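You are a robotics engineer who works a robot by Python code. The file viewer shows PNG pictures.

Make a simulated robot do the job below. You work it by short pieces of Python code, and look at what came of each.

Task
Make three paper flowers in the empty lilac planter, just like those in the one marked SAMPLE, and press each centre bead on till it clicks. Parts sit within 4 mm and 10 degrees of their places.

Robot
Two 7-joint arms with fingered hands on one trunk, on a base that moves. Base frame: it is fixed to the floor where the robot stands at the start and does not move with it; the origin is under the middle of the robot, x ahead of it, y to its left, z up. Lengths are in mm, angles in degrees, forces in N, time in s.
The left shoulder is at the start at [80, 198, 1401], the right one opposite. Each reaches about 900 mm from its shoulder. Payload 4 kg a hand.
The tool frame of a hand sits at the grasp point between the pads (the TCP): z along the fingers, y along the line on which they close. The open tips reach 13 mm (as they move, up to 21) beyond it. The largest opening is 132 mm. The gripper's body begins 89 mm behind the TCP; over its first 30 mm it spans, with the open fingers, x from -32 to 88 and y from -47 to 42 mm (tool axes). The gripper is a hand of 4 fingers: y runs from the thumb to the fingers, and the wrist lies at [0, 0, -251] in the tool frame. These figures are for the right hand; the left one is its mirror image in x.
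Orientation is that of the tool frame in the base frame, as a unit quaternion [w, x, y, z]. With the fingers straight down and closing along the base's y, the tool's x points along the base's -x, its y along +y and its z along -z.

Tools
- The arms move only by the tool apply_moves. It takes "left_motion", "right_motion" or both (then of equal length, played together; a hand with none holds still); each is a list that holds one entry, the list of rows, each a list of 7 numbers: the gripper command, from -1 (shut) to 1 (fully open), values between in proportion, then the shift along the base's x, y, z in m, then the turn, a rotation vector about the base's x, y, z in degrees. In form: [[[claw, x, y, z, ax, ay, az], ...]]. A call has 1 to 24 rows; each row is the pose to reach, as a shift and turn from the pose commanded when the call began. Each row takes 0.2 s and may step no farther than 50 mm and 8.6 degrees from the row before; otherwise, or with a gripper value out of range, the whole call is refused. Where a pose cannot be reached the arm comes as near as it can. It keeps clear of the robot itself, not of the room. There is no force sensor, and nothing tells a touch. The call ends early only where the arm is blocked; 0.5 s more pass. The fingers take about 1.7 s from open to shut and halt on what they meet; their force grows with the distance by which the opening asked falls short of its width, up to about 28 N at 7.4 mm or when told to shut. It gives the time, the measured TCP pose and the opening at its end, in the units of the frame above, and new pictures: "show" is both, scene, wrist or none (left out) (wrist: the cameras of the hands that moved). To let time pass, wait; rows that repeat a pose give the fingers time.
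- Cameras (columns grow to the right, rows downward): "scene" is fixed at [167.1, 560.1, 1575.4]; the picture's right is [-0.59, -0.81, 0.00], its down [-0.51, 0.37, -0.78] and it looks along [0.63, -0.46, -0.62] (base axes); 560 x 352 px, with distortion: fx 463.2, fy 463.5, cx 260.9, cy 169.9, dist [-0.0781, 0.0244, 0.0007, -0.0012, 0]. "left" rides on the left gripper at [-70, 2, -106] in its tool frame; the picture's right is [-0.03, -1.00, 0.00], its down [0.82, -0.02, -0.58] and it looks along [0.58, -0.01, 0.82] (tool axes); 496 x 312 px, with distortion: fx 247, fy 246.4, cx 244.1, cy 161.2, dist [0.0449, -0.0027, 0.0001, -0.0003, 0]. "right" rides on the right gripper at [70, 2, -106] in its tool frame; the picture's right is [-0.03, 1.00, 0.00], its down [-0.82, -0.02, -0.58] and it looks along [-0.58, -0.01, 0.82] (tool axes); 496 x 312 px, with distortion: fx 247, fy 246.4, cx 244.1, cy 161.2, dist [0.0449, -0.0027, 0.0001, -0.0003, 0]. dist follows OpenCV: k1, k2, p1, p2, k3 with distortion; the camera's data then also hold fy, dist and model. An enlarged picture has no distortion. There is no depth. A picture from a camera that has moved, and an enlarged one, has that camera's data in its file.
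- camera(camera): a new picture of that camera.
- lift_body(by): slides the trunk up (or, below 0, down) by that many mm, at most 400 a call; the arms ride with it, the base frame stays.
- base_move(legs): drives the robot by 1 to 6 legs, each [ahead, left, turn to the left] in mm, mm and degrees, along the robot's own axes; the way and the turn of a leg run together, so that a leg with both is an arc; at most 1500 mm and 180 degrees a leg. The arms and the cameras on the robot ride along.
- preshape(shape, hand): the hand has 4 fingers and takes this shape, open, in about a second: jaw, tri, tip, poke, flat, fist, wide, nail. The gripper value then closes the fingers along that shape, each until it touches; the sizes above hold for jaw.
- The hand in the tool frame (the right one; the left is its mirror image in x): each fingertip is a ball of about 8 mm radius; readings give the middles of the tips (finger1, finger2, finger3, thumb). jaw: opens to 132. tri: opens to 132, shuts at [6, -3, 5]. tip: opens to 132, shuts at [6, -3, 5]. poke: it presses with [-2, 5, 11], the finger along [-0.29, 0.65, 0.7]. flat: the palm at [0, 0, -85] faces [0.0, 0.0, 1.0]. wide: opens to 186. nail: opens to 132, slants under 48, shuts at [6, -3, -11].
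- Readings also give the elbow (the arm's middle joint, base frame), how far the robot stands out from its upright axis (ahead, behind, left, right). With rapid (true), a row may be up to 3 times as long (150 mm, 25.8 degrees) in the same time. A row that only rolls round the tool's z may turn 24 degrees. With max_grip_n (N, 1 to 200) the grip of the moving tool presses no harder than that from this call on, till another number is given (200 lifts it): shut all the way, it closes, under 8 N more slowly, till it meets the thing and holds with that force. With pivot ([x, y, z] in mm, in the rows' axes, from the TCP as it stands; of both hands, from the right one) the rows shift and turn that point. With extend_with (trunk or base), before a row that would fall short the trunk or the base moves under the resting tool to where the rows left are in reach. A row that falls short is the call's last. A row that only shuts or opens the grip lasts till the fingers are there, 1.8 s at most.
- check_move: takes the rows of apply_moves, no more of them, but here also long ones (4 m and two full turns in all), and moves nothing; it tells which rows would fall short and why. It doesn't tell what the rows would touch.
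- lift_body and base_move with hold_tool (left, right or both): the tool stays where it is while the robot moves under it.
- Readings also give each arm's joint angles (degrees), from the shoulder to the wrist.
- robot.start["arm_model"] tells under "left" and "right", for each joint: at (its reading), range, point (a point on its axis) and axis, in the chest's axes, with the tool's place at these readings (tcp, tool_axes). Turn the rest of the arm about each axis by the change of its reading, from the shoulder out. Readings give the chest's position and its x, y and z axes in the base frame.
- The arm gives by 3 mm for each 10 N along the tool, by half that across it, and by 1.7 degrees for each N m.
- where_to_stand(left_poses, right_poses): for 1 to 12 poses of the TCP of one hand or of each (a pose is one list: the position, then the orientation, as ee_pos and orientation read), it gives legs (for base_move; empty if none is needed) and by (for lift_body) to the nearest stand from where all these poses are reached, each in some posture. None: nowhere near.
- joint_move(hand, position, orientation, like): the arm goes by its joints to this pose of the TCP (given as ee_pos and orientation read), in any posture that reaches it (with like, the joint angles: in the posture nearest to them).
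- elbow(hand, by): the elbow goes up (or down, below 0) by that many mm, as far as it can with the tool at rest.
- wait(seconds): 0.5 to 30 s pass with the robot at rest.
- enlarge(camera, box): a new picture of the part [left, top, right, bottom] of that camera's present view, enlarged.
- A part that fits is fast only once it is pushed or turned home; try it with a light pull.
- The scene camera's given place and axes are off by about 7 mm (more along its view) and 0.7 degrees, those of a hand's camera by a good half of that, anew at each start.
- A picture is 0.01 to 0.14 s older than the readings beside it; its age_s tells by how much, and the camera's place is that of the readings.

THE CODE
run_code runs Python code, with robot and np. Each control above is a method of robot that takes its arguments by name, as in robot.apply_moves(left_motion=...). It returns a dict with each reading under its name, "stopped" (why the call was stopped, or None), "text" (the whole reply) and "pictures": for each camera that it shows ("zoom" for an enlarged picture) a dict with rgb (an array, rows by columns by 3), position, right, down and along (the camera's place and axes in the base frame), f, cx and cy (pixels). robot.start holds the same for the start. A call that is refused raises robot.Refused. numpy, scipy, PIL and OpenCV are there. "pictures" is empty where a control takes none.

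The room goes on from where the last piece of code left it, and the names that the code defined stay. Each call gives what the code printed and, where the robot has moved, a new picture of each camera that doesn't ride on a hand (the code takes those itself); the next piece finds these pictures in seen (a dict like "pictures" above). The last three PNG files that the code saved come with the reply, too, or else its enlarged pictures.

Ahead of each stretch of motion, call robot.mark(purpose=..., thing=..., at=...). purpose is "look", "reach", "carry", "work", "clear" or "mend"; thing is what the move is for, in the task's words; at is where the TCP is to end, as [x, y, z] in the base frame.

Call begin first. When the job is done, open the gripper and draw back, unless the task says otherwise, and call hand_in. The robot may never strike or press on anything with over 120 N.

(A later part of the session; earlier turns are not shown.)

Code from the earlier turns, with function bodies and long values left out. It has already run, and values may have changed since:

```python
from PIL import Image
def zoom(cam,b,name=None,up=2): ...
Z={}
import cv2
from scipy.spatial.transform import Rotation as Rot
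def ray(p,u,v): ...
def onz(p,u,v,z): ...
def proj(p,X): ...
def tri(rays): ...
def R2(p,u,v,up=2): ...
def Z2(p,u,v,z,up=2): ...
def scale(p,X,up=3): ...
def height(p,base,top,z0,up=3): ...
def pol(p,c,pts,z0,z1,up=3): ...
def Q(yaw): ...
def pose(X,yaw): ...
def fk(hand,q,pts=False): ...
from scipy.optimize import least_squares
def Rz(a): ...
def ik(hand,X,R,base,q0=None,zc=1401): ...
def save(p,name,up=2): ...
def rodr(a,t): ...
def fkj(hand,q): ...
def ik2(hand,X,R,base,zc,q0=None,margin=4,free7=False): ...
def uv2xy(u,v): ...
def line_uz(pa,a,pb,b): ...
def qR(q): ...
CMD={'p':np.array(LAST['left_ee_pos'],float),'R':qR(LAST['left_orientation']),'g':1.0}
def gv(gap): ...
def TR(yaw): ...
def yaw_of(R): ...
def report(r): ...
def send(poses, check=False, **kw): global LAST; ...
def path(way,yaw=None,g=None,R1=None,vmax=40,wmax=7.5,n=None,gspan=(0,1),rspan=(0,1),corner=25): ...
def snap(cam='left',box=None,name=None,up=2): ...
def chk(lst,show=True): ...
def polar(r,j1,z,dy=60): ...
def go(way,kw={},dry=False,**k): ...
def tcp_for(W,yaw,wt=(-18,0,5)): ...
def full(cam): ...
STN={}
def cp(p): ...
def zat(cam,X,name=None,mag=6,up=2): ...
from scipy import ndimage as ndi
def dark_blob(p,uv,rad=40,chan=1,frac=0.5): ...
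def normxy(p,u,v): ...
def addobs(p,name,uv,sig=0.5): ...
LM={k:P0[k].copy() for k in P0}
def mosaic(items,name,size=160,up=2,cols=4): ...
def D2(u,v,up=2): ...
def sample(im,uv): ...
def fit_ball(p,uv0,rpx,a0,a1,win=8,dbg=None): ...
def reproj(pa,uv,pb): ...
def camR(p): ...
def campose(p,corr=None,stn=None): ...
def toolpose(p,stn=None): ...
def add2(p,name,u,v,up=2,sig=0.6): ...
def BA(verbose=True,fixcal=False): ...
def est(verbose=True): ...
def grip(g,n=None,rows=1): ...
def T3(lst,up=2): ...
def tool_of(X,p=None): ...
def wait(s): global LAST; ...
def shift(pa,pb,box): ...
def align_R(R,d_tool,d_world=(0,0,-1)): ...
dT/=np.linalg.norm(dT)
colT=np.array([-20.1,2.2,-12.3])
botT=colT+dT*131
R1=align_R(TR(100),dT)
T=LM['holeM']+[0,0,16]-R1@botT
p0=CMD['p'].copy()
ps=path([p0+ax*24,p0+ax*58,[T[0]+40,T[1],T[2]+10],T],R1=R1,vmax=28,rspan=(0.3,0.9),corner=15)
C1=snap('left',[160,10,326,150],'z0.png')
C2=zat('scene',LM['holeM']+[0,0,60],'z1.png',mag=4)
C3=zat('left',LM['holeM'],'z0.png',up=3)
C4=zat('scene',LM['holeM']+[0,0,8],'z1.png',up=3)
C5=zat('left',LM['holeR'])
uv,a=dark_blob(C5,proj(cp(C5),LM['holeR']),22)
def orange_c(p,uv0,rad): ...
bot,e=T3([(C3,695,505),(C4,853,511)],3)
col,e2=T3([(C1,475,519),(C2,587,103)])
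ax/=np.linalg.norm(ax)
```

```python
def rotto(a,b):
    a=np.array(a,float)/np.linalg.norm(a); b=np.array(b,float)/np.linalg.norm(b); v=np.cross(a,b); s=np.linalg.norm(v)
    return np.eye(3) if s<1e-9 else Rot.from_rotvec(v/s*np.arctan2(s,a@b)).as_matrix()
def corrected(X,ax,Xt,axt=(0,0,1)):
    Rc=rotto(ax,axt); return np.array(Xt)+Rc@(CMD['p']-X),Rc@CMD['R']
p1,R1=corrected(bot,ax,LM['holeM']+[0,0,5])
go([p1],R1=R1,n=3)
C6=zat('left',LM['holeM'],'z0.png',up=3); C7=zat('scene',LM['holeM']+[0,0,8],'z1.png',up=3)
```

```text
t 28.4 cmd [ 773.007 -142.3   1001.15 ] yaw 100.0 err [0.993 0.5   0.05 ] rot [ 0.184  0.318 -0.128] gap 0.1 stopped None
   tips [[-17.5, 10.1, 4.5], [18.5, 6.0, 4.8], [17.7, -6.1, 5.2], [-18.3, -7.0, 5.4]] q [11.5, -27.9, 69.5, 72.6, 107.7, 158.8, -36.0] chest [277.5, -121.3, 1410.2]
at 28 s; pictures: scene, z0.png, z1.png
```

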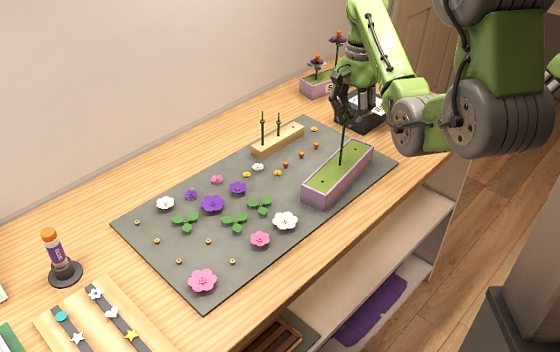

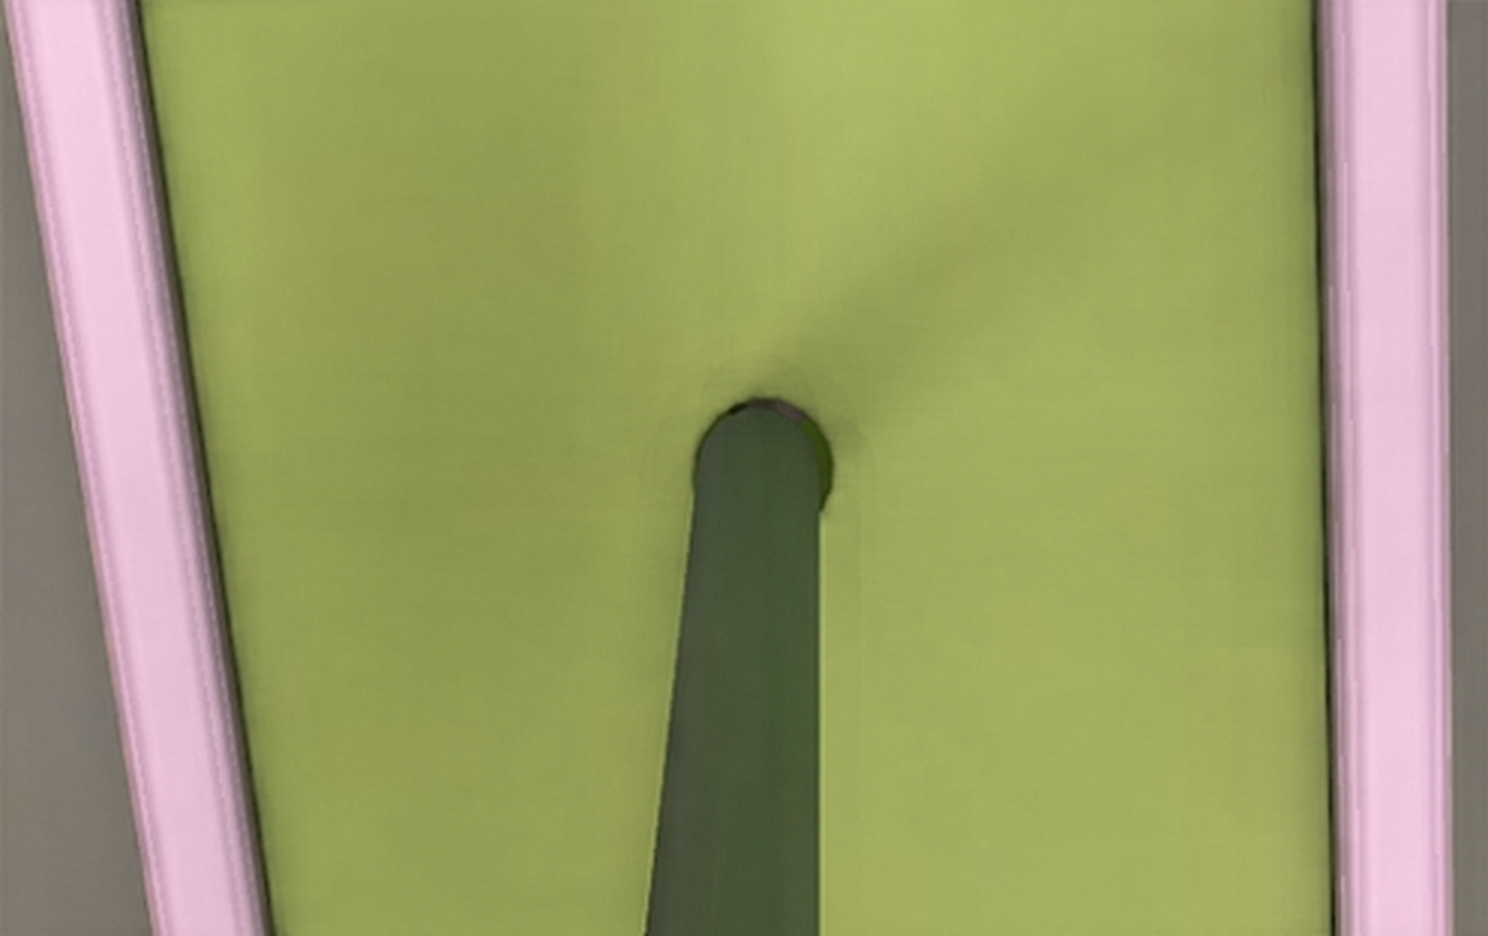

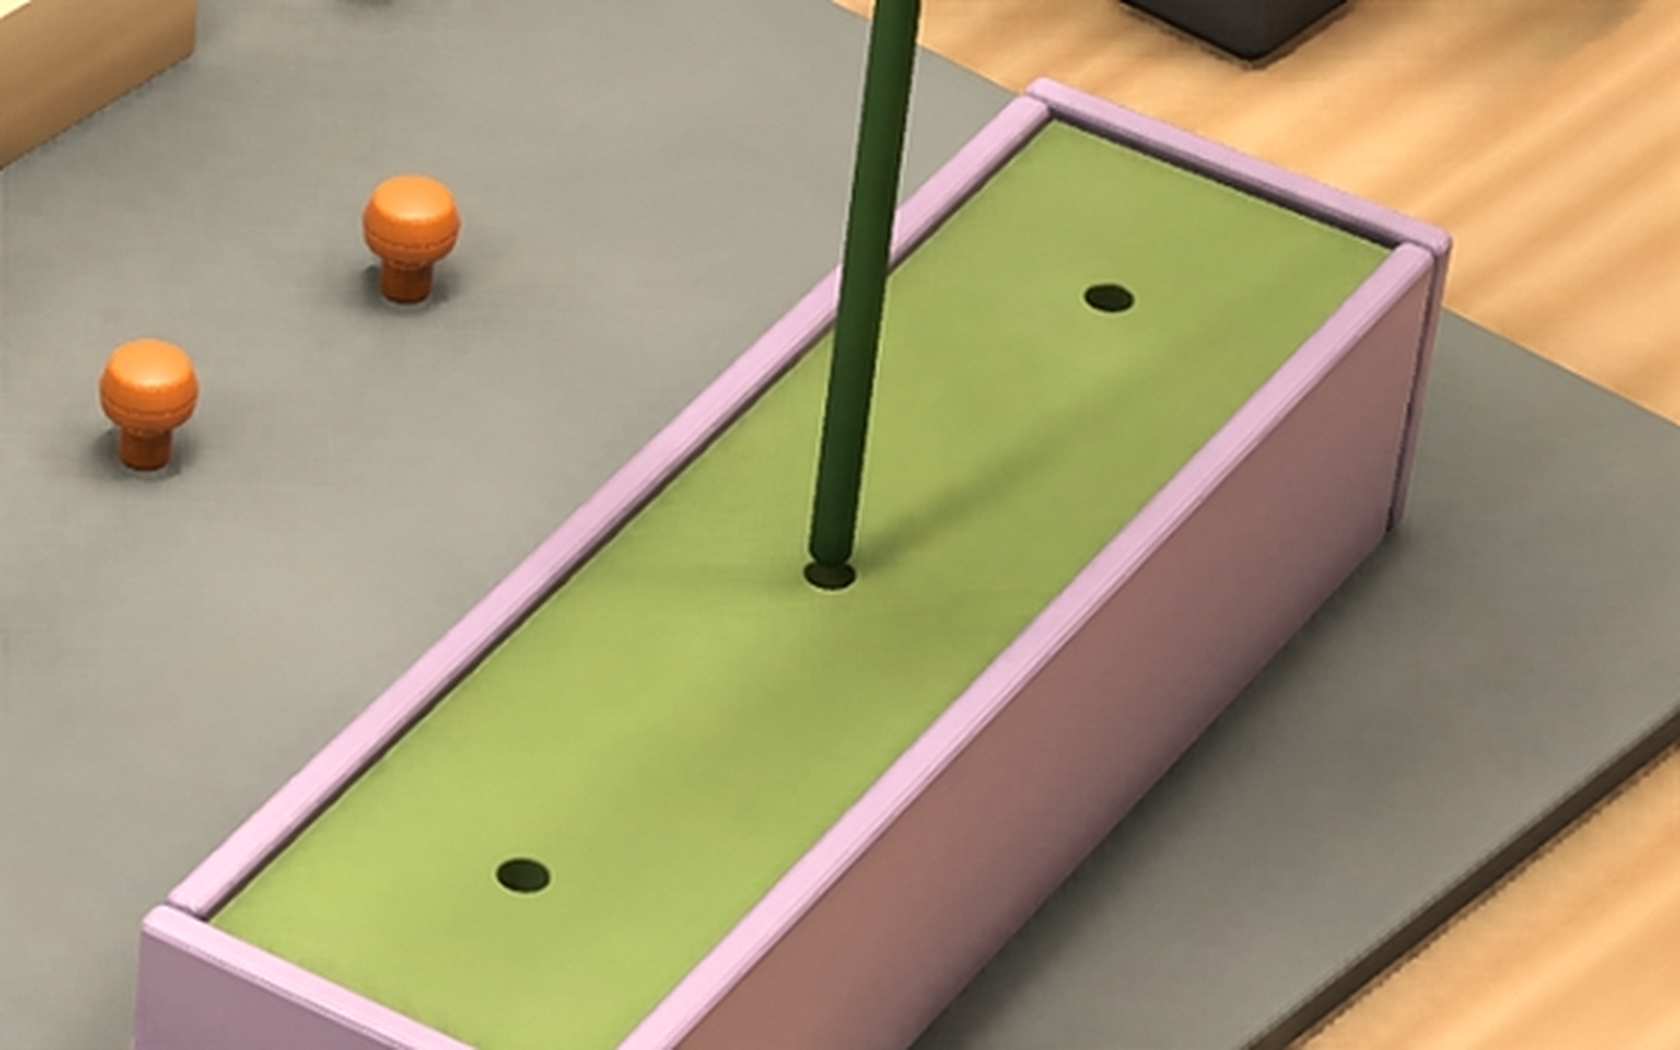

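```python
def locate(obs,verbose=True,sp=0.8,sr=0.08):
    """obs: (picture, world point, uv raw); refines the present station of the hand camera"""
    key=('left',obs[0][0]['log']); xy=[normxy(p,*uv) for p,X,uv in obs]
    def f(x):
        s={key:(x[:3],x[3:]/1000)}; res=[x[:3]/sp,x[3:]/1000/np.radians(sr)]
        o,R=campose(obs[0][0],None,s)
        for (p,X,uv),q in zip(obs,xy):
            d=R.T@(X-o); res.append((d[:2]/d[2]-q)*d[2]/0.12)
        return np.concatenate(res)
    sol=least_squares(f,np.zeros(6),loss='soft_l1',f_scale=2); STN[key]=(sol.x[:3],sol.x[3:]/1000)
    if verbose: print('locate',sol.x[:3],np.degrees(sol.x[3:]/1000),'res mm',sol.fun[6:]*0.12)
locate([(C6,LM['holeM'],D2(763,468,3))])
bot,e=T3([(C6,757,464),(C7,831,550)],3); print(bot-LM['holeM'],e); est();
```

```text
locate [-0.761 -0.175  0.017] [-0.007  0.029 -0.005] res mm [-0.016  0.001]
[-0.508  0.932  4.772] [0.133 0.133]
est-cmd [ 0.24   0.214 -0.156] [ 0.129  0.2   -0.258]
at 28 s; pictures: none, as the robot has not moved
```

```python
p1=CMD['p']+[0.5,-0.9,0]
robot.mark(purpose='work',thing='tall stem',at=[float(p1[0]),float(p1[1]),float(p1[2]-34)])
send([(p1+[0,0,-dz],CMD['R'],CMD['g']) for dz in [1,3,6,11,18,25,30,33,34]])
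C8=snap('left',[160,10,326,150],'z0.png'); C9=zat('scene',LM['holeM']+[0,0,70],'z1.png',mag=5)
```

```text
t 30.7 cmd [ 773.507 -143.2    967.15 ] yaw 100.0 err [1.493 0.5   0.25 ] rot [-0.11  -0.033 -0.135] gap 0.1 stopped None
   tips [[-17.5, 10.1, 4.5], [18.5, 6.0, 4.8], [17.7, -6.1, 5.2], [-18.3, -7.0, 5.4]] q [11.4, -23.8, 57.8, 78.2, 113.9, 151.8, -29.7] chest [277.3, -121.3, 1410.2]
at 31 s; pictures: scene, z0.png, z1.png
```

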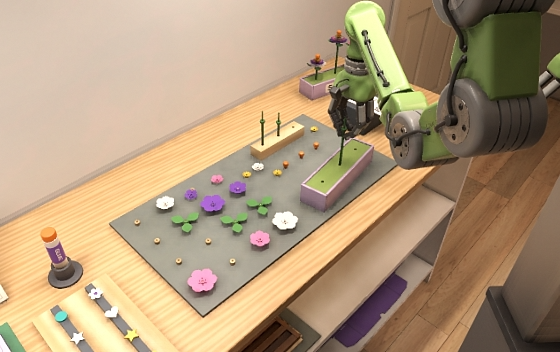

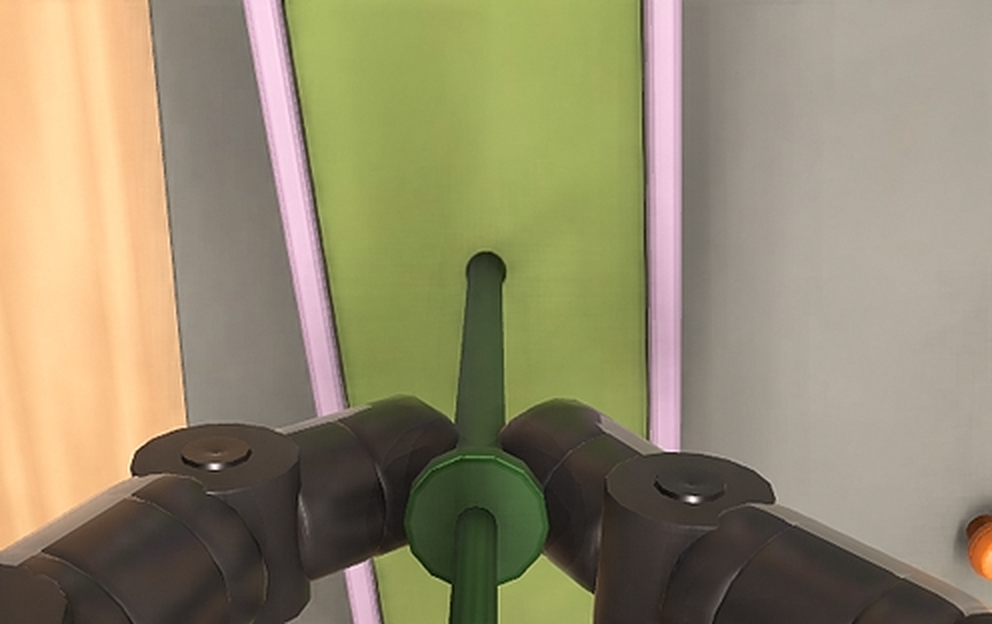

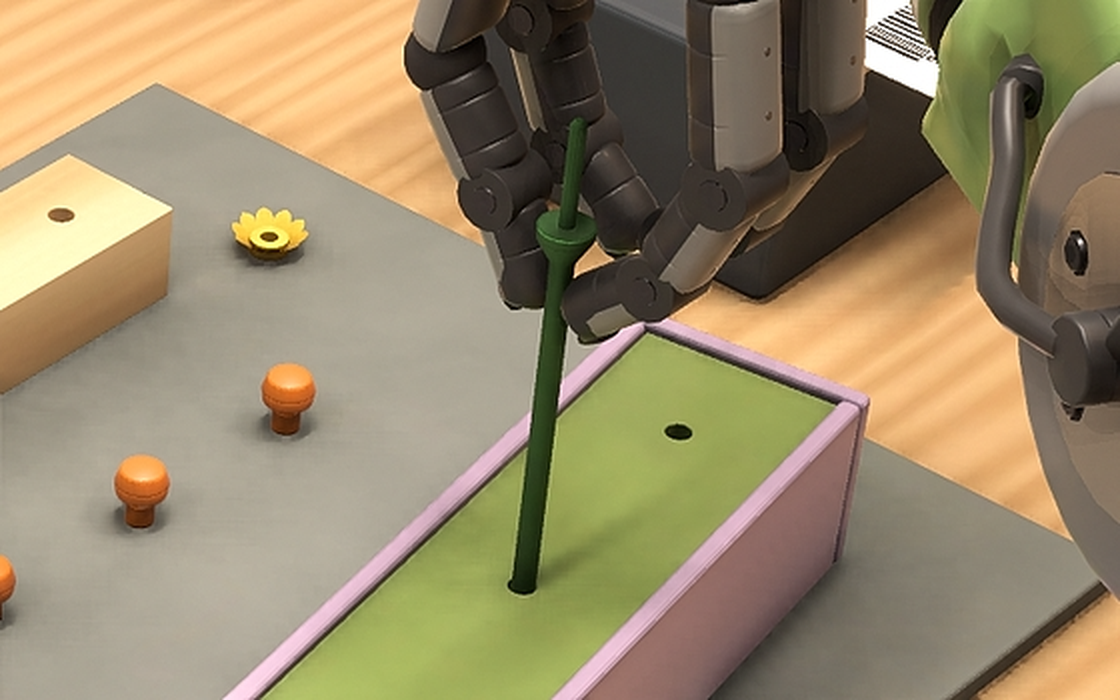

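```python
locate([(C8,LM['holeM'],D2(486,272))])
col,e=T3([(C8,476,521),(C9,567,226)]); print(col-LM['holeM'],e,tool_of(col,C8))
print('before',tool_of(T3([(C1,475,519),(C2,587,103)])[0],C1))
go([CMD['p']+[0,0,-2.5]],n=2)
C10=snap('left',[160,10,326,150],'z0.png'); C11=zat('scene',LM['holeM']+[0,0,70],'z1.png',mag=5)
print('hand collar',shift(C8,C10,(205,228,268,285)),'finger',shift(C8,C10,(70,210,140,245)),'scene collar',shift(C9,C11,(270,104,298,128)),'scene finger',shift(C9,C11,(335,85,385,115)))
```

```text
locate [-0.777 -0.318  0.049] [-0.011  0.025 -0.005] res mm [-0.017  0.004]
[  0.411   0.256 105.634] [0.139 0.139] [-21.844   1.641 -13.901]
before [-20.8     1.718 -11.387]
t 31.6 cmd [ 773.507 -143.2    964.65 ] yaw 100.0 err [1.393 1.7   2.25 ] rot [-0.025 -0.105 -0.226] gap 0.6 stopped None
   tips [[-18.1, 10.0, 4.5], [18.5, 6.0, 4.8], [17.7, -6.1, 5.2], [-18.3, -7.0, 5.4]] q [11.3, -23.6, 57.2, 78.3, 114.3, 151.4, -29.3] chest [277.3, -121.3, 1410.2]
hand collar (array([ 0.033, -0.55 ]), np.float32(0.8547872)) finger (array([-1.169,  0.647]), np.float32(0.9643942)) scene collar (array([-1.692,  0.952]), np.float32(0.9224389)) scene finger (array([-0.241,  3.674]), np.float32(0.85720575))
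at 32 s; pictures: scene, z0.png, z1.png
```

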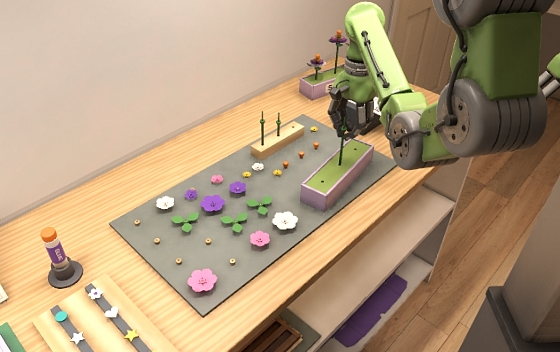

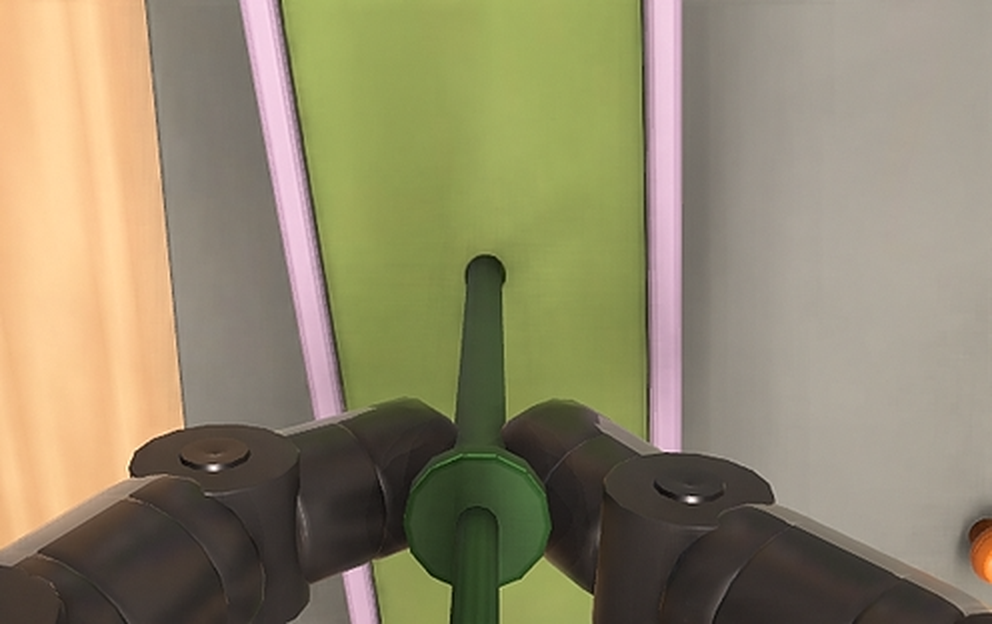

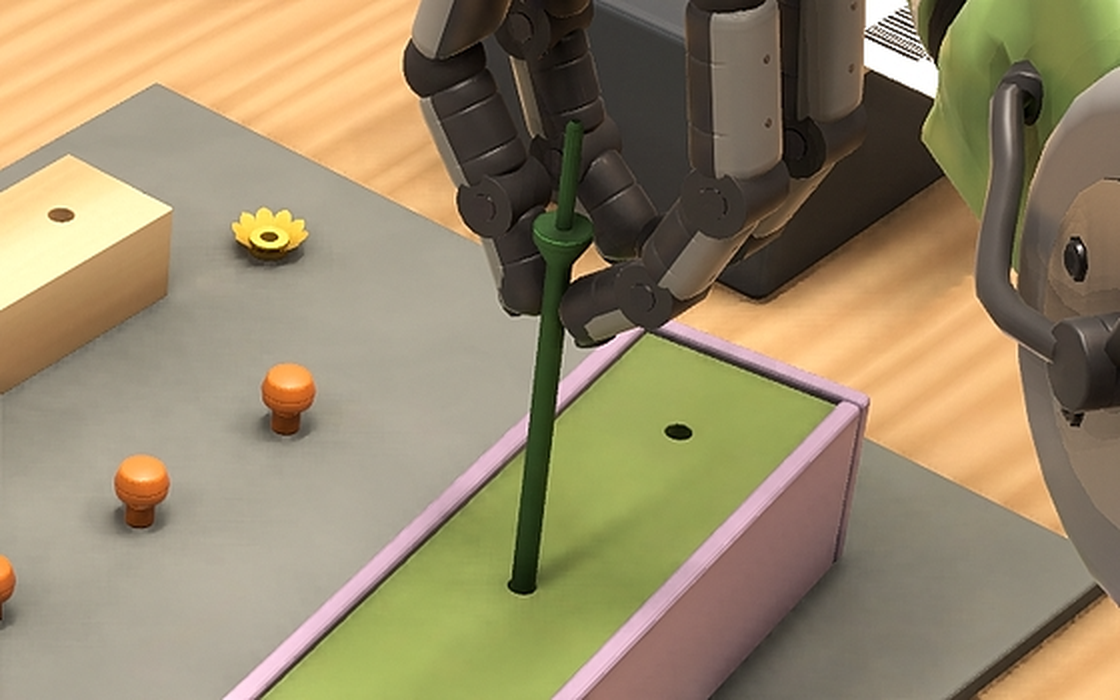

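```python
def S2(p,u,v,z,up=2): return onz(cp(p),*D2(u,v,up),z)
def vert(p,uv,B,up=3):
    X,e=tri([ray(cp(p),*D2(*uv,up)),(np.array(B,float),np.array([0,0,1.]))]); return X,e[0]*2
for nm,b,c in [('st1',(552,798),(551,513)),('st2',(739,690),(743,523)),('st3',(918,588),(933,201))]:
    B=S2(Z['b'],*b,856.5,3); LM[nm+'base']=B; print(nm,B,vert(Z['b'],c,B))
GW=np.array([-17.8,1.2,5])
W=LM['st2base']+[0,0,46-18]
T=tcp_for(W,100,GW)-[0.3,0,0.3]
robot.mark(purpose='clear',thing='tall stem',at=[773,-143,1035])
p0=CMD['p'].copy()
send([(p0,CMD['R'],gv(26)),(p0+[0,0,2],CMD['R'],gv(26)),(p0+[0,-1,20],CMD['R'],gv(26)),(p0+[0,-3,48],CMD['R'],gv(26)),(p0+[2,-4,68],CMD['R'],gv(26))])
D1=snap('left',[160,10,326,150],'z0.png'); D1s=zat('scene',LM['holeM']+[0,0,70],'z1.png',mag=5)
```

```text
st1 [970.139 -38.568 856.5  ] (array([970.163, -38.536, 931.556]), 0.07976900840883261)
st2 [978.53  -98.225 856.5  ] (array([978.525, -98.231, 901.72 ]), 0.016021674158858024)
st3 [ 986.542 -158.031  856.5  ] (array([ 986.789, -157.749,  959.525]), 0.748971865309669)
t 34.1 cmd [ 775.507 -147.2   1032.65 ] yaw 100.0 err [1.093 0.3   0.75 ] rot [-0.025 -0.105 -0.226] gap 26.8 stopped None
   tips [[-17.6, 22.6, 5.2], [17.2, 21.3, 4.9], [17.8, -21.6, 4.7], [-18.2, -21.2, 4.3]] q [10.9, -30.4, 79.7, 66.7, 103.0, 164.0, -40.4] chest [277.4, -121.4, 1410.2]
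at 34 s; pictures: scene, z0.png, z1.png
```

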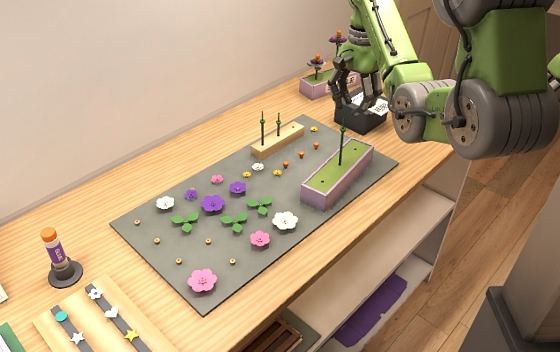

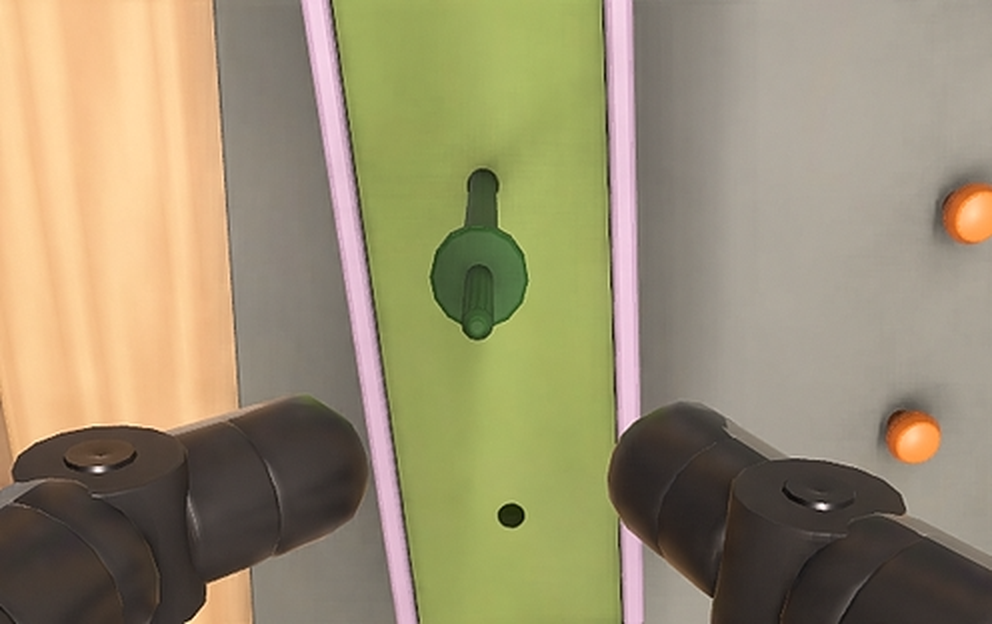

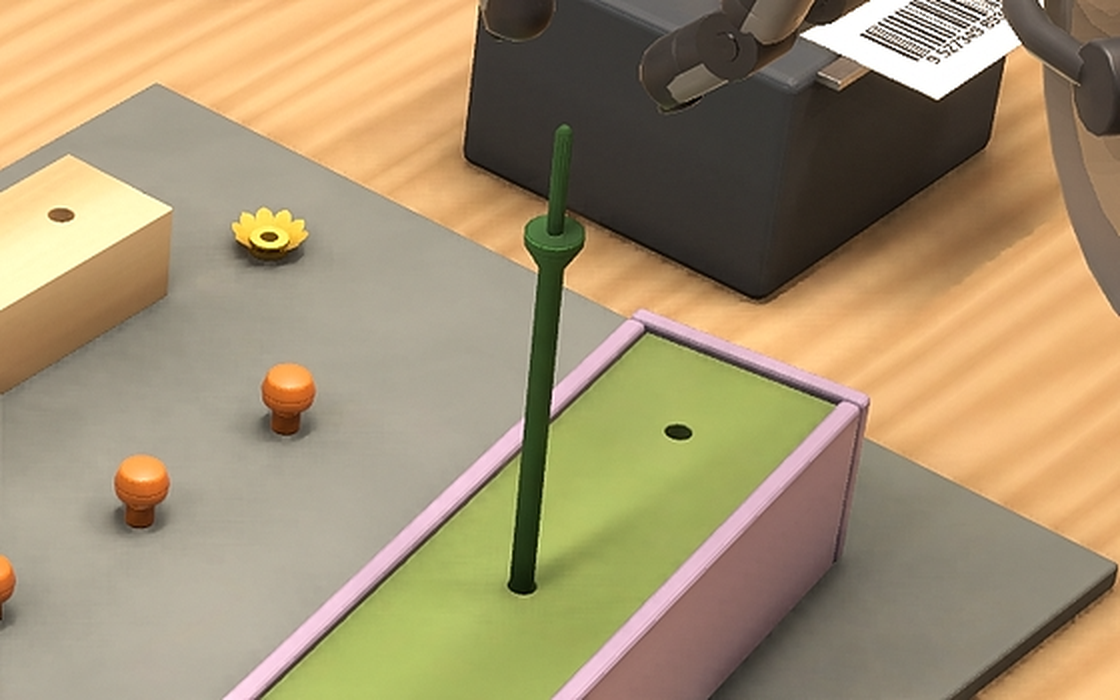

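```python
def projN(p,X):
    o,R=campose(p); d=(np.atleast_2d(X)-o)@R
    return d[:,:2]/d[:,2:]*p['f']+[p['cx'],p['cy']]
def circ(C,n,r,k=72):
    n=np.array(n,float)/np.linalg.norm(n); a=np.cross(n,[1,0,0]); a/=np.linalg.norm(a); b=np.cross(n,a); th=np.linspace(0,2*np.pi,k,endpoint=False)
    return np.array(C)+r*(np.cos(th)[:,None]*a+np.sin(th)[:,None]*b)
def fit_circle(p,C,r,n=(0,0,1),uv=None,search=12,sign=0,arc=None,scale=(0.94,1.06),extra=[]):
    """picture of a circle of radius r near C; returns centre uv, scale, score, outline"""
    c0=projN(p,C)[0]; im=cv2.GaussianBlur(p['rgb'].astype(np.float32),(0,0),0.9)
    im=np.sqrt(im+4)*16
    gx=cv2.Sobel(im,cv2.CV_32F,1,0,ksize=3)/8; gy=cv2.Sobel(im,cv2.CV_32F,0,1,ksize=3)/8
    Es=[]
    for (rr_,dz,sg,ar,w) in [(r,0,sign,arc,1.0)]+list(extra):
        E=projN(p,circ(np.array(C)+np.array(n)*dz,n,rr_))-c0; T=np.roll(E,-1,0)-np.roll(E,1,0); N=np.c_[T[:,1],-T[:,0]]; N/=np.linalg.norm(N,axis=1)[:,None]
        Ec=E-E.mean(0); N*=np.sign((N*Ec).sum(1))[:,None]
        if ar is not None:
            a=(np.degrees(np.arctan2(Ec[:,1],Ec[:,0]))-ar[0])%360; m=a<=(ar[1]-ar[0]); E=E[m];N=N[m]
        Es.append((E,N,sg,w))
    def score(cs,s):
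        tot=0
        for E,N,sg,w in Es:
            P=(cs[:,None,:]+s*E[None]).astype(np.float32)
            a=cv2.remap(gx,P[...,0],P[...,1],cv2.INTER_LINEAR); b=cv2.remap(gy,P[...,0],P[...,1],cv2.INTER_LINEAR)
            g=a*N[None,:,0:1]+b*N[None,:,1:2]
            v=np.linalg.norm(g,axis=2) if sg==0 else np.maximum(sg*g.mean(2),0)*1.7
            tot=tot+w*np.sqrt(v+0.2).mean(1)
        return tot
    c=np.array(c0 if uv is None else uv,float); best=None
    ss=np.linspace(scale[0],scale[1],7)
    for rng,step,sl in [(search,max(0.5,search/30),ss),(1.0,0.1,None)]:
        g=np.arange(-rng,rng+1e-6,step); cs=c+np.stack(np.meshgrid(g,g),-1).reshape(-1,2)
        if sl is None: sl=best[2]+np.linspace(-1,1,9)*(ss[1]-ss[0])
        best=None
        for s in sl:
            v=score(cs,s); k=v.argmax()
            if best is None or v[k]>best[0]: best=(v[k],cs[k],s)
        c=best[1]
    return c,best[2],best[0],np.vstack([c+best[2]*E for E,_,_,_ in Es])
def tile(p,c,pts=None,size=100,px=330):
    up=px/size; M=np.array([[up,0,px/2-up*c[0]],[0,up,px/2-up*c[1]]],float)
    t=cv2.warpAffine(p['rgb'],M,(px,px),flags=cv2.INTER_CUBIC)
    if pts is not None:
        for uv in np.atleast_2d(pts)[::2]:
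            q=M@np.r_[uv,1]; cv2.circle(t,(int(round(q[0])),int(round(q[1]))),1,(255,0,0),-1)
    cv2.drawMarker(t,(px//2,px//2),(0,255,255),cv2.MARKER_CROSS,9,1)
    return t
def sheet(tiles,name,cols=4):
    cols=min(cols,len(tiles)); tiles=list(tiles)
    while len(tiles)%cols: tiles.append(np.zeros_like(tiles[0]))
    Image.fromarray(np.vstack([np.hstack(tiles[i:i+cols]) for i in range(0,len(tiles),cols)])).save(name)
def tri2(lst):
    X,e=tri([ray(cp(p),*uv) for p,uv in lst]); return X,round(2*e[0],2)
tiles=[]
pR=zat('left',LM['holeR']); uvR,a=dark_blob(pR,projN(pR,LM['holeR'])[0],25); tiles.append(tile(pR,uvR)); addobs(pR,'holeR',uvR)
pM=zat('left',LM['holeM']+[0,0,80]); uvM,s,sc,E=fit_circle(pM,LM['holeM'],3.55,sign=1,arc=(150,390)); tiles.append(tile(pM,uvM,E)); addobs(pM,'holeM',uvM); print(s,sc)
locate([(pR,LM['holeR'],uvR),(pM,LM['holeM'],uvM)])
pS=zat('scene',LM['holeM']+[0,0,110])
col,e=T3([(D1,479,277),(D1s,554,233)]); tip,e2=T3([(D1,477,325),(D1s,564,127)]); print(col-LM['holeM'],e,tip-LM['holeM'],e2)
uv1,s1,sc1,E1=fit_circle(pM,col,6.9,search=5); tiles.append(tile(pM,uv1,E1,160))
uv2,s2,sc2,E2=fit_circle(pS,col,6.9,search=3,arc=(150,390)); tiles.append(tile(pS,uv2,E2,80)); print(s1,sc1,s2,sc2,tri2([(pM,uv1),(pS,uv2)])[0]-LM['holeM'])
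sheet(tiles,'m.png')
```

```text
1.005 5.451835367353416
locate [-0.264  0.388 -0.185] [0.022 0.013 0.037] res mm [ 0.062 -0.015 -0.066  0.005]
[  0.516   4.018 105.186] [0.038 0.038] [  0.647   5.069 134.35 ] [0.037 0.037]
1.005 4.569396160572241 1.0350000000000001 4.4894832892420915 [  0.575   3.842 105.271]
at 34 s; pictures: m.png
```

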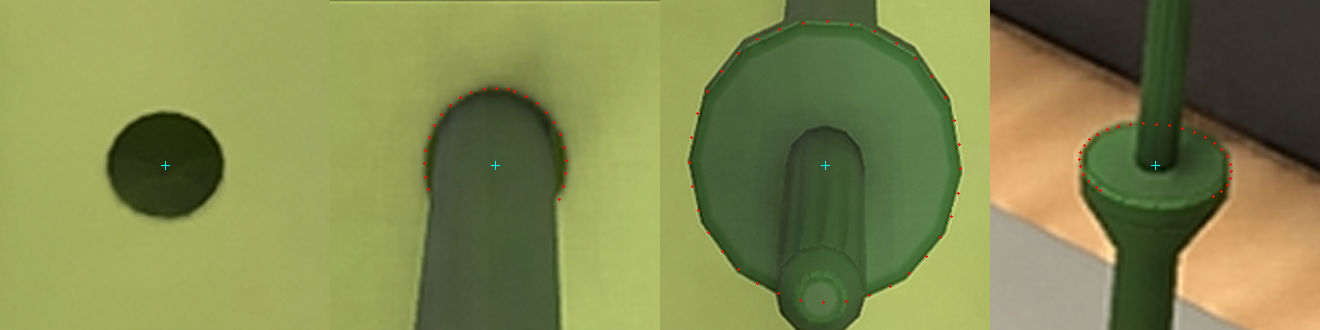

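```python
W=LM['st2base']+[0,0,45.2-18]
T=tcp_for(W,100,GW)-[0.3,0,0.3]
robot.mark(purpose='reach',thing='short stem',at=[float(a) for a in T])
go([[830,-140,1033],T+[-15,0,95],T+[0,0,60],T],yaw=100,vmax=36,corner=14)
def stem_measure(col0,base0,rb=3.55,show=True):
    pa=zat('left',(col0+base0)/2+[0,0,10],mag=3); pS=zat('scene',(col0+base0)/2)
    uv1,s1,sc1,E1=fit_circle(pa,col0,6.9,search=22); uv2,s2,sc2,E2=fit_circle(pS,col0,6.9,search=6,arc=(150,390))
    col,e=tri2([(pa,uv1),(pS,uv2)])
    print('col',col,e,'scales',s1,s2,'tool',tool_of(col))
    sheet([tile(pa,uv1,E1,200),tile(pS,uv2,E2,100)],'m.png'); save(pa,'z0.png')
    return col,pa,pS
col,pa,pS=stem_measure(LM['st2base']+[0,0,45.2],LM['st2base'])
est();
```

```text
t 36.9 cmd [ 982.503 -115.546  888.4  ] yaw 100.0 err [0.997 0.346 0.9  ] rot [-0.014  0.161 -0.271] gap 26.9 stopped None
   tips [[-17.6, 22.6, 5.2], [17.2, 21.3, 4.9], [17.8, -21.6, 4.7], [-18.2, -21.2, 4.3]] q [24.8, 29.2, 18.0, 42.6, 144.9, 109.2, -14.0] chest [279.0, -121.8, 1412.4]
col [978.565 -98.724 901.672] 0.76 scales 1.01 1.005 tool [-17.006   1.432 -13.516]
est-cmd [ 0.287  0.29  -0.246] [-0.053  0.236 -0.288]
at 37 s; pictures: scene, m.png, z0.png
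```

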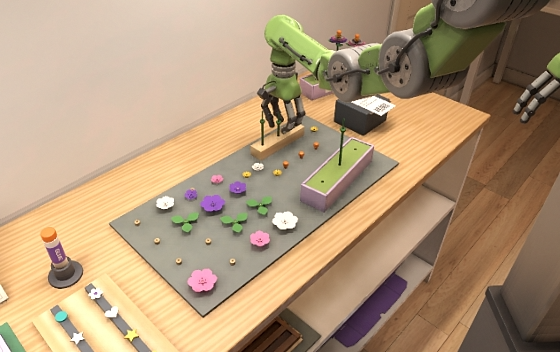

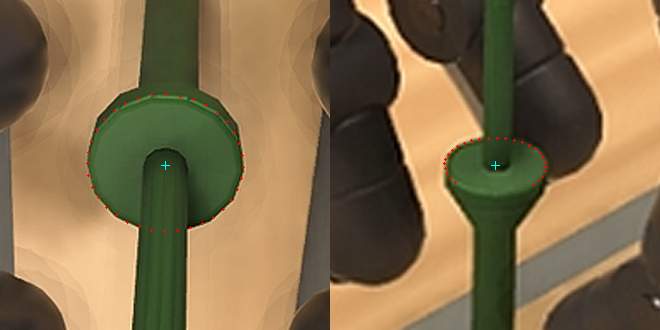

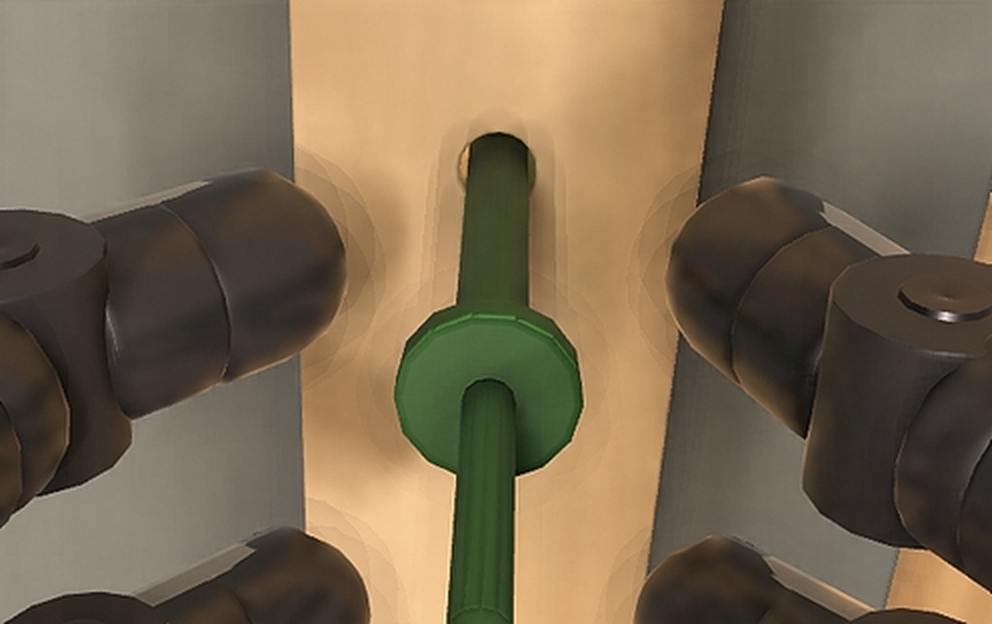

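```python
def close_at(dtool,n=3,g=-1.0,rows=2):
    p=CMD['p']+CMD['R']@np.array(dtool,float)
    return send([(p,CMD['R'],CMD['g'])]+[(p,CMD['R'],g)]*rows,max_grip_n=n)
close_at([0.8,0.2,0],rows=1)
col,pa,pS=stem_measure(col,LM['st2base'])
```

```text
t 38.5 cmd [ 982.445 -116.369  888.4  ] yaw 100.0 err [0.955 0.669 0.9  ] rot [-0.014  0.161 -0.271] gap 0.7 stopped None
   tips [[-18.2, 12.9, 5.4], [17.2, 7.2, 5.2], [17.4, -5.5, 5.1], [-17.7, -6.3, 5.2]] q [24.7, 29.1, 18.1, 42.7, 144.9, 109.3, -13.9] chest [279.1, -121.7, 1412.4]
col [977.758 -99.594 901.98 ] 0.89 scales 1.0150000000000001 1.02 tool [-16.749   2.178 -13.822]
at 38 s; pictures: scene, m.png, z0.png
```

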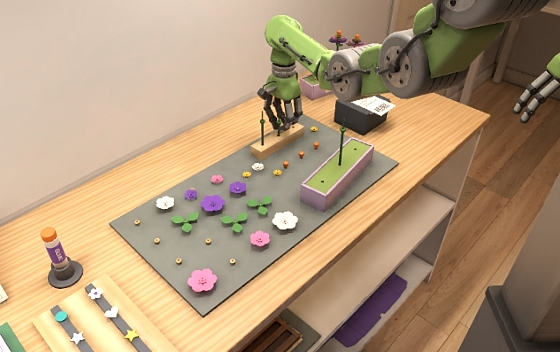

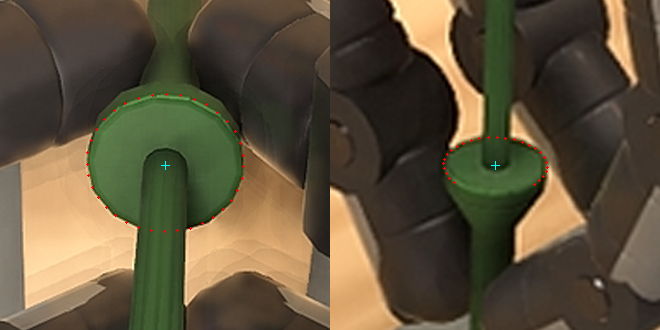

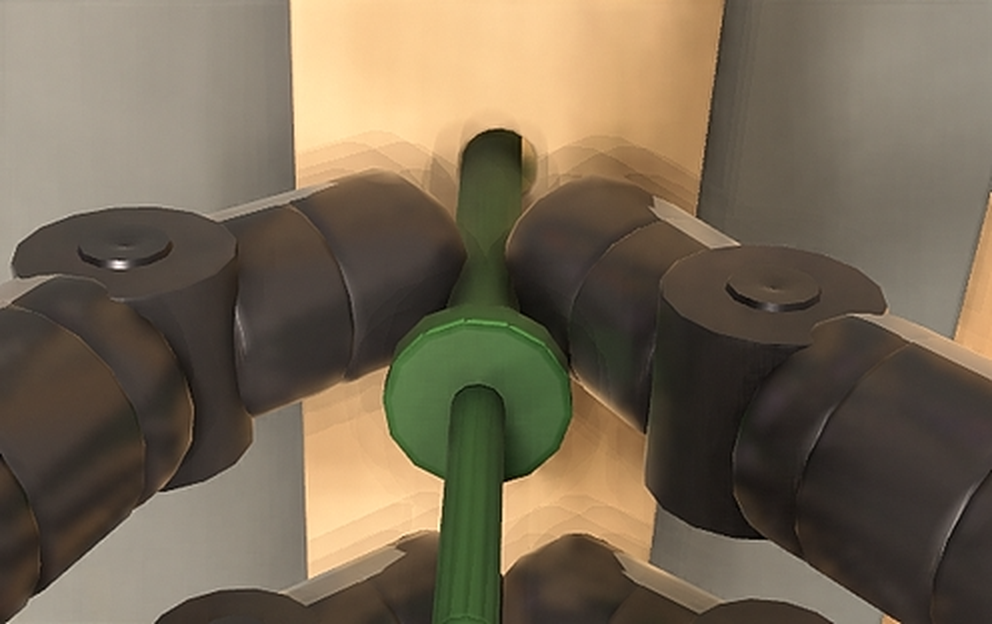

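```python
def stem_carry(col,base,L,hole,via,hov=10):
    ax=(col-base)/np.linalg.norm(col-base); t,R=est(False)
    colT=R.T@(col-t); dT=-R.T@ax; botT=colT+dT*L
    R1=align_R(TR(102),dT); T=hole+[0,0,hov]-R1@botT-[0.3,0,0.3]
    p0=CMD['p'].copy(); print('ax',ax,'T',T)
    robot.mark(purpose='carry',thing=THING,at=[float(a) for a in T-[0,0,hov+28]])
    zt=T[2]+9
    go([p0+ax*34,p0+ax*(zt-p0[2])]+[[v[0],v[1],zt] for v in via]+[T],R1=R1,vmax=28,rspan=(0.3,0.9),corner=14)
    t,R=est(); return t+R@colT,t+R@botT
THING='short stem'
col,bot=stem_carry(col,LM['st2base']+[-0.3,-0.3,0],73,LM['holeL'],[[900,-85],[830,-58],[780,-58]])
def stem_hover(col,bot,hole):
    pa=zat('left',col,mag=4); pS=zat('scene',(col+bot)/2+[0,0,-5]); pb=zat('left',hole)
    uv1,s1,sc1,E1=fit_circle(pa,col,6.9,search=25); uv2,s2,sc2,E2=fit_circle(pS,col,6.9,search=8,arc=(150,390))
    sheet([tile(pa,uv1,E1,220),tile(pS,uv2,E2,100)],'m.png')
    return pa,pS,pb,uv1,uv2
pa,pS,pb,uv1,uv2=stem_hover(col,bot,LM['holeL'])
def crop(p,c,size,name,px=900):
    up=px/size; M=np.array([[up,0,px/2-up*c[0]],[0,up,px/2-up*c[1]]],float)
    Image.fromarray(cv2.warpAffine(p['rgb'],M,(px,px),flags=cv2.INTER_CUBIC)).save(name)
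    return lambda u,v:(np.array([u,v])-px/2)/up+c
g1=crop(pb,projN(pb,LM['holeL'])[0],150,'z0.png',600); g2=crop(pS,projN(pS,LM['holeL']+[0,0,5])[0],75,'z1.png',600)
```

```text
ax [-0.01  -0.023  1.   ] T [750.93  -62.17  945.686]
t 41.9 cmd [750.93  -62.17  945.686] yaw 102.0 err [0.17  1.37  1.714] rot [-0.05   0.021 -0.393] gap 0.0 stopped None
   tips [[-18.2, 12.9, 5.4], [17.4, 6.3, 5.3], [17.4, -5.5, 5.1], [-18.0, -6.4, 5.1]] q [27.1, -33.6, 54.1, 89.5, 125.5, 143.1, -34.9] chest [276.8, -119.7, 1412.9]
est-cmd [-0.399  0.602  1.875] [-0.143 -0.134 -0.564]
at 42 s; pictures: scene, m.png, z0.png, z1.png
```

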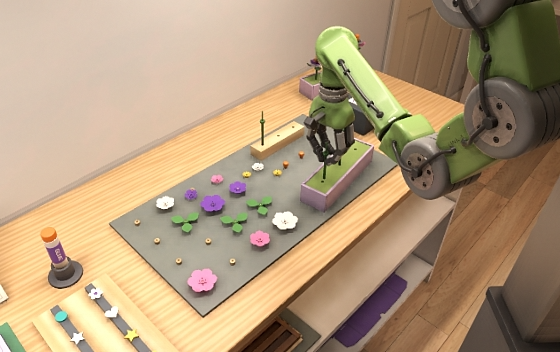

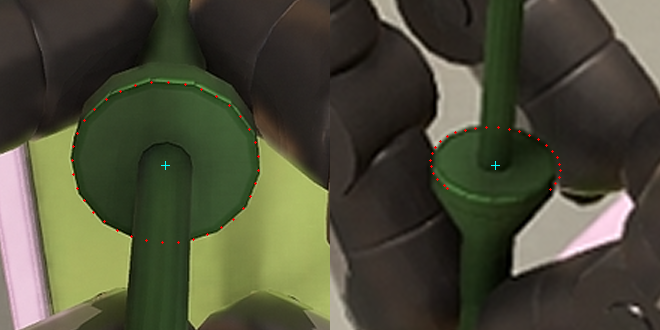

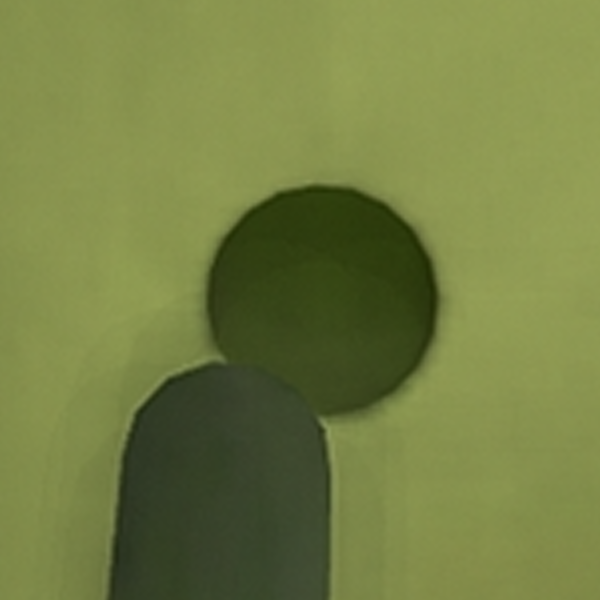

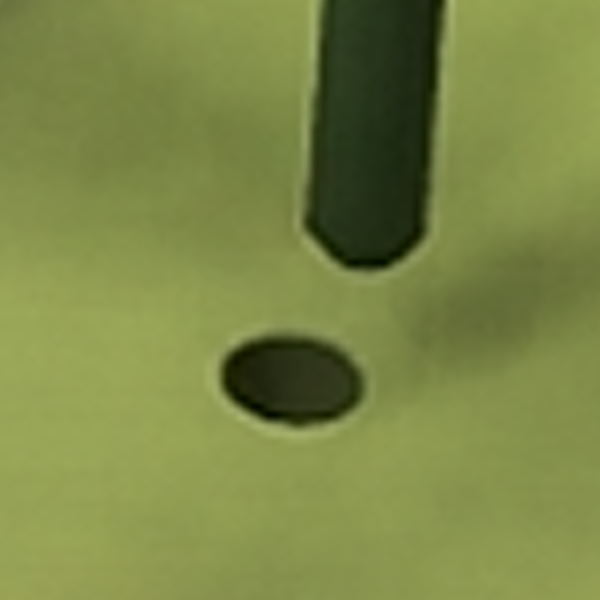

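```python
print('scene hole resid',g2(293,379)-projN(pS,LM['holeL'])[0])
addobs(pb,'holeL',g1(322,299))
locate([(pb,LM['holeL'],g1(322,299))])
bot,e=tri2([(pb,g1(226,465)),(pS,g2(367,218))]); col,e2=tri2([(pa,uv1),(pS,uv2)])
ax=col-bot; print(bot-LM['holeL'],e,col-LM['holeL'],e2,np.linalg.norm(ax),tool_of(col)); ax/=np.linalg.norm(ax)
def stem_insert(bot,ax,hole,depth=28.5):
    p1,R1=corrected(bot,ax,hole+[0,0,4.5]); g=CMD['g']
    ps=path([p1],R1=R1,n=3)
    ps+=[(p1+[0,0,-dz],R1,g) for dz in [1,3,6,11,18,25,30,depth+4.5]]
    robot.mark(purpose='work',thing=THING,at=[float(a) for a in ps[-1][0]])
    send(ps)
if np.linalg.norm((bot-LM['holeL'])[:2])<6 and e<0.8:
    stem_insert(bot,ax,LM['holeL'])
    E1_=snap('left',[160,30,326,160],'z0.png'); E2_=zat('scene',LM['holeL']+[0,0,40],'z1.png',mag=6)
```

```text
scene hole resid [0.136 0.132]
locate [-0.569 -0.153  0.02 ] [-0.005  0.016 -0.005] res mm [-0.013  0.001]
[-2.205 -1.769 10.815] 0.0 [-1.498 -0.477 83.911] 0.48 73.11081740988743 [-15.846   2.688 -13.159]
t 44.3 cmd [752.571 -61.431 906.174] yaw 102.0 err [-0.871  0.231  0.826] rot [-0.026  0.036 -0.393] gap 0.0 stopped None
   tips [[-18.2, 12.9, 5.4], [17.4, 6.3, 5.3], [17.4, -5.5, 5.1], [-18.0, -6.4, 5.1]] q [26.3, -29.9, 45.2, 89.7, 131.4, 133.1, -27.4] chest [276.8, -119.7, 1413.0]
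at 44 s; pictures: scene, z0.png, z1.png
```

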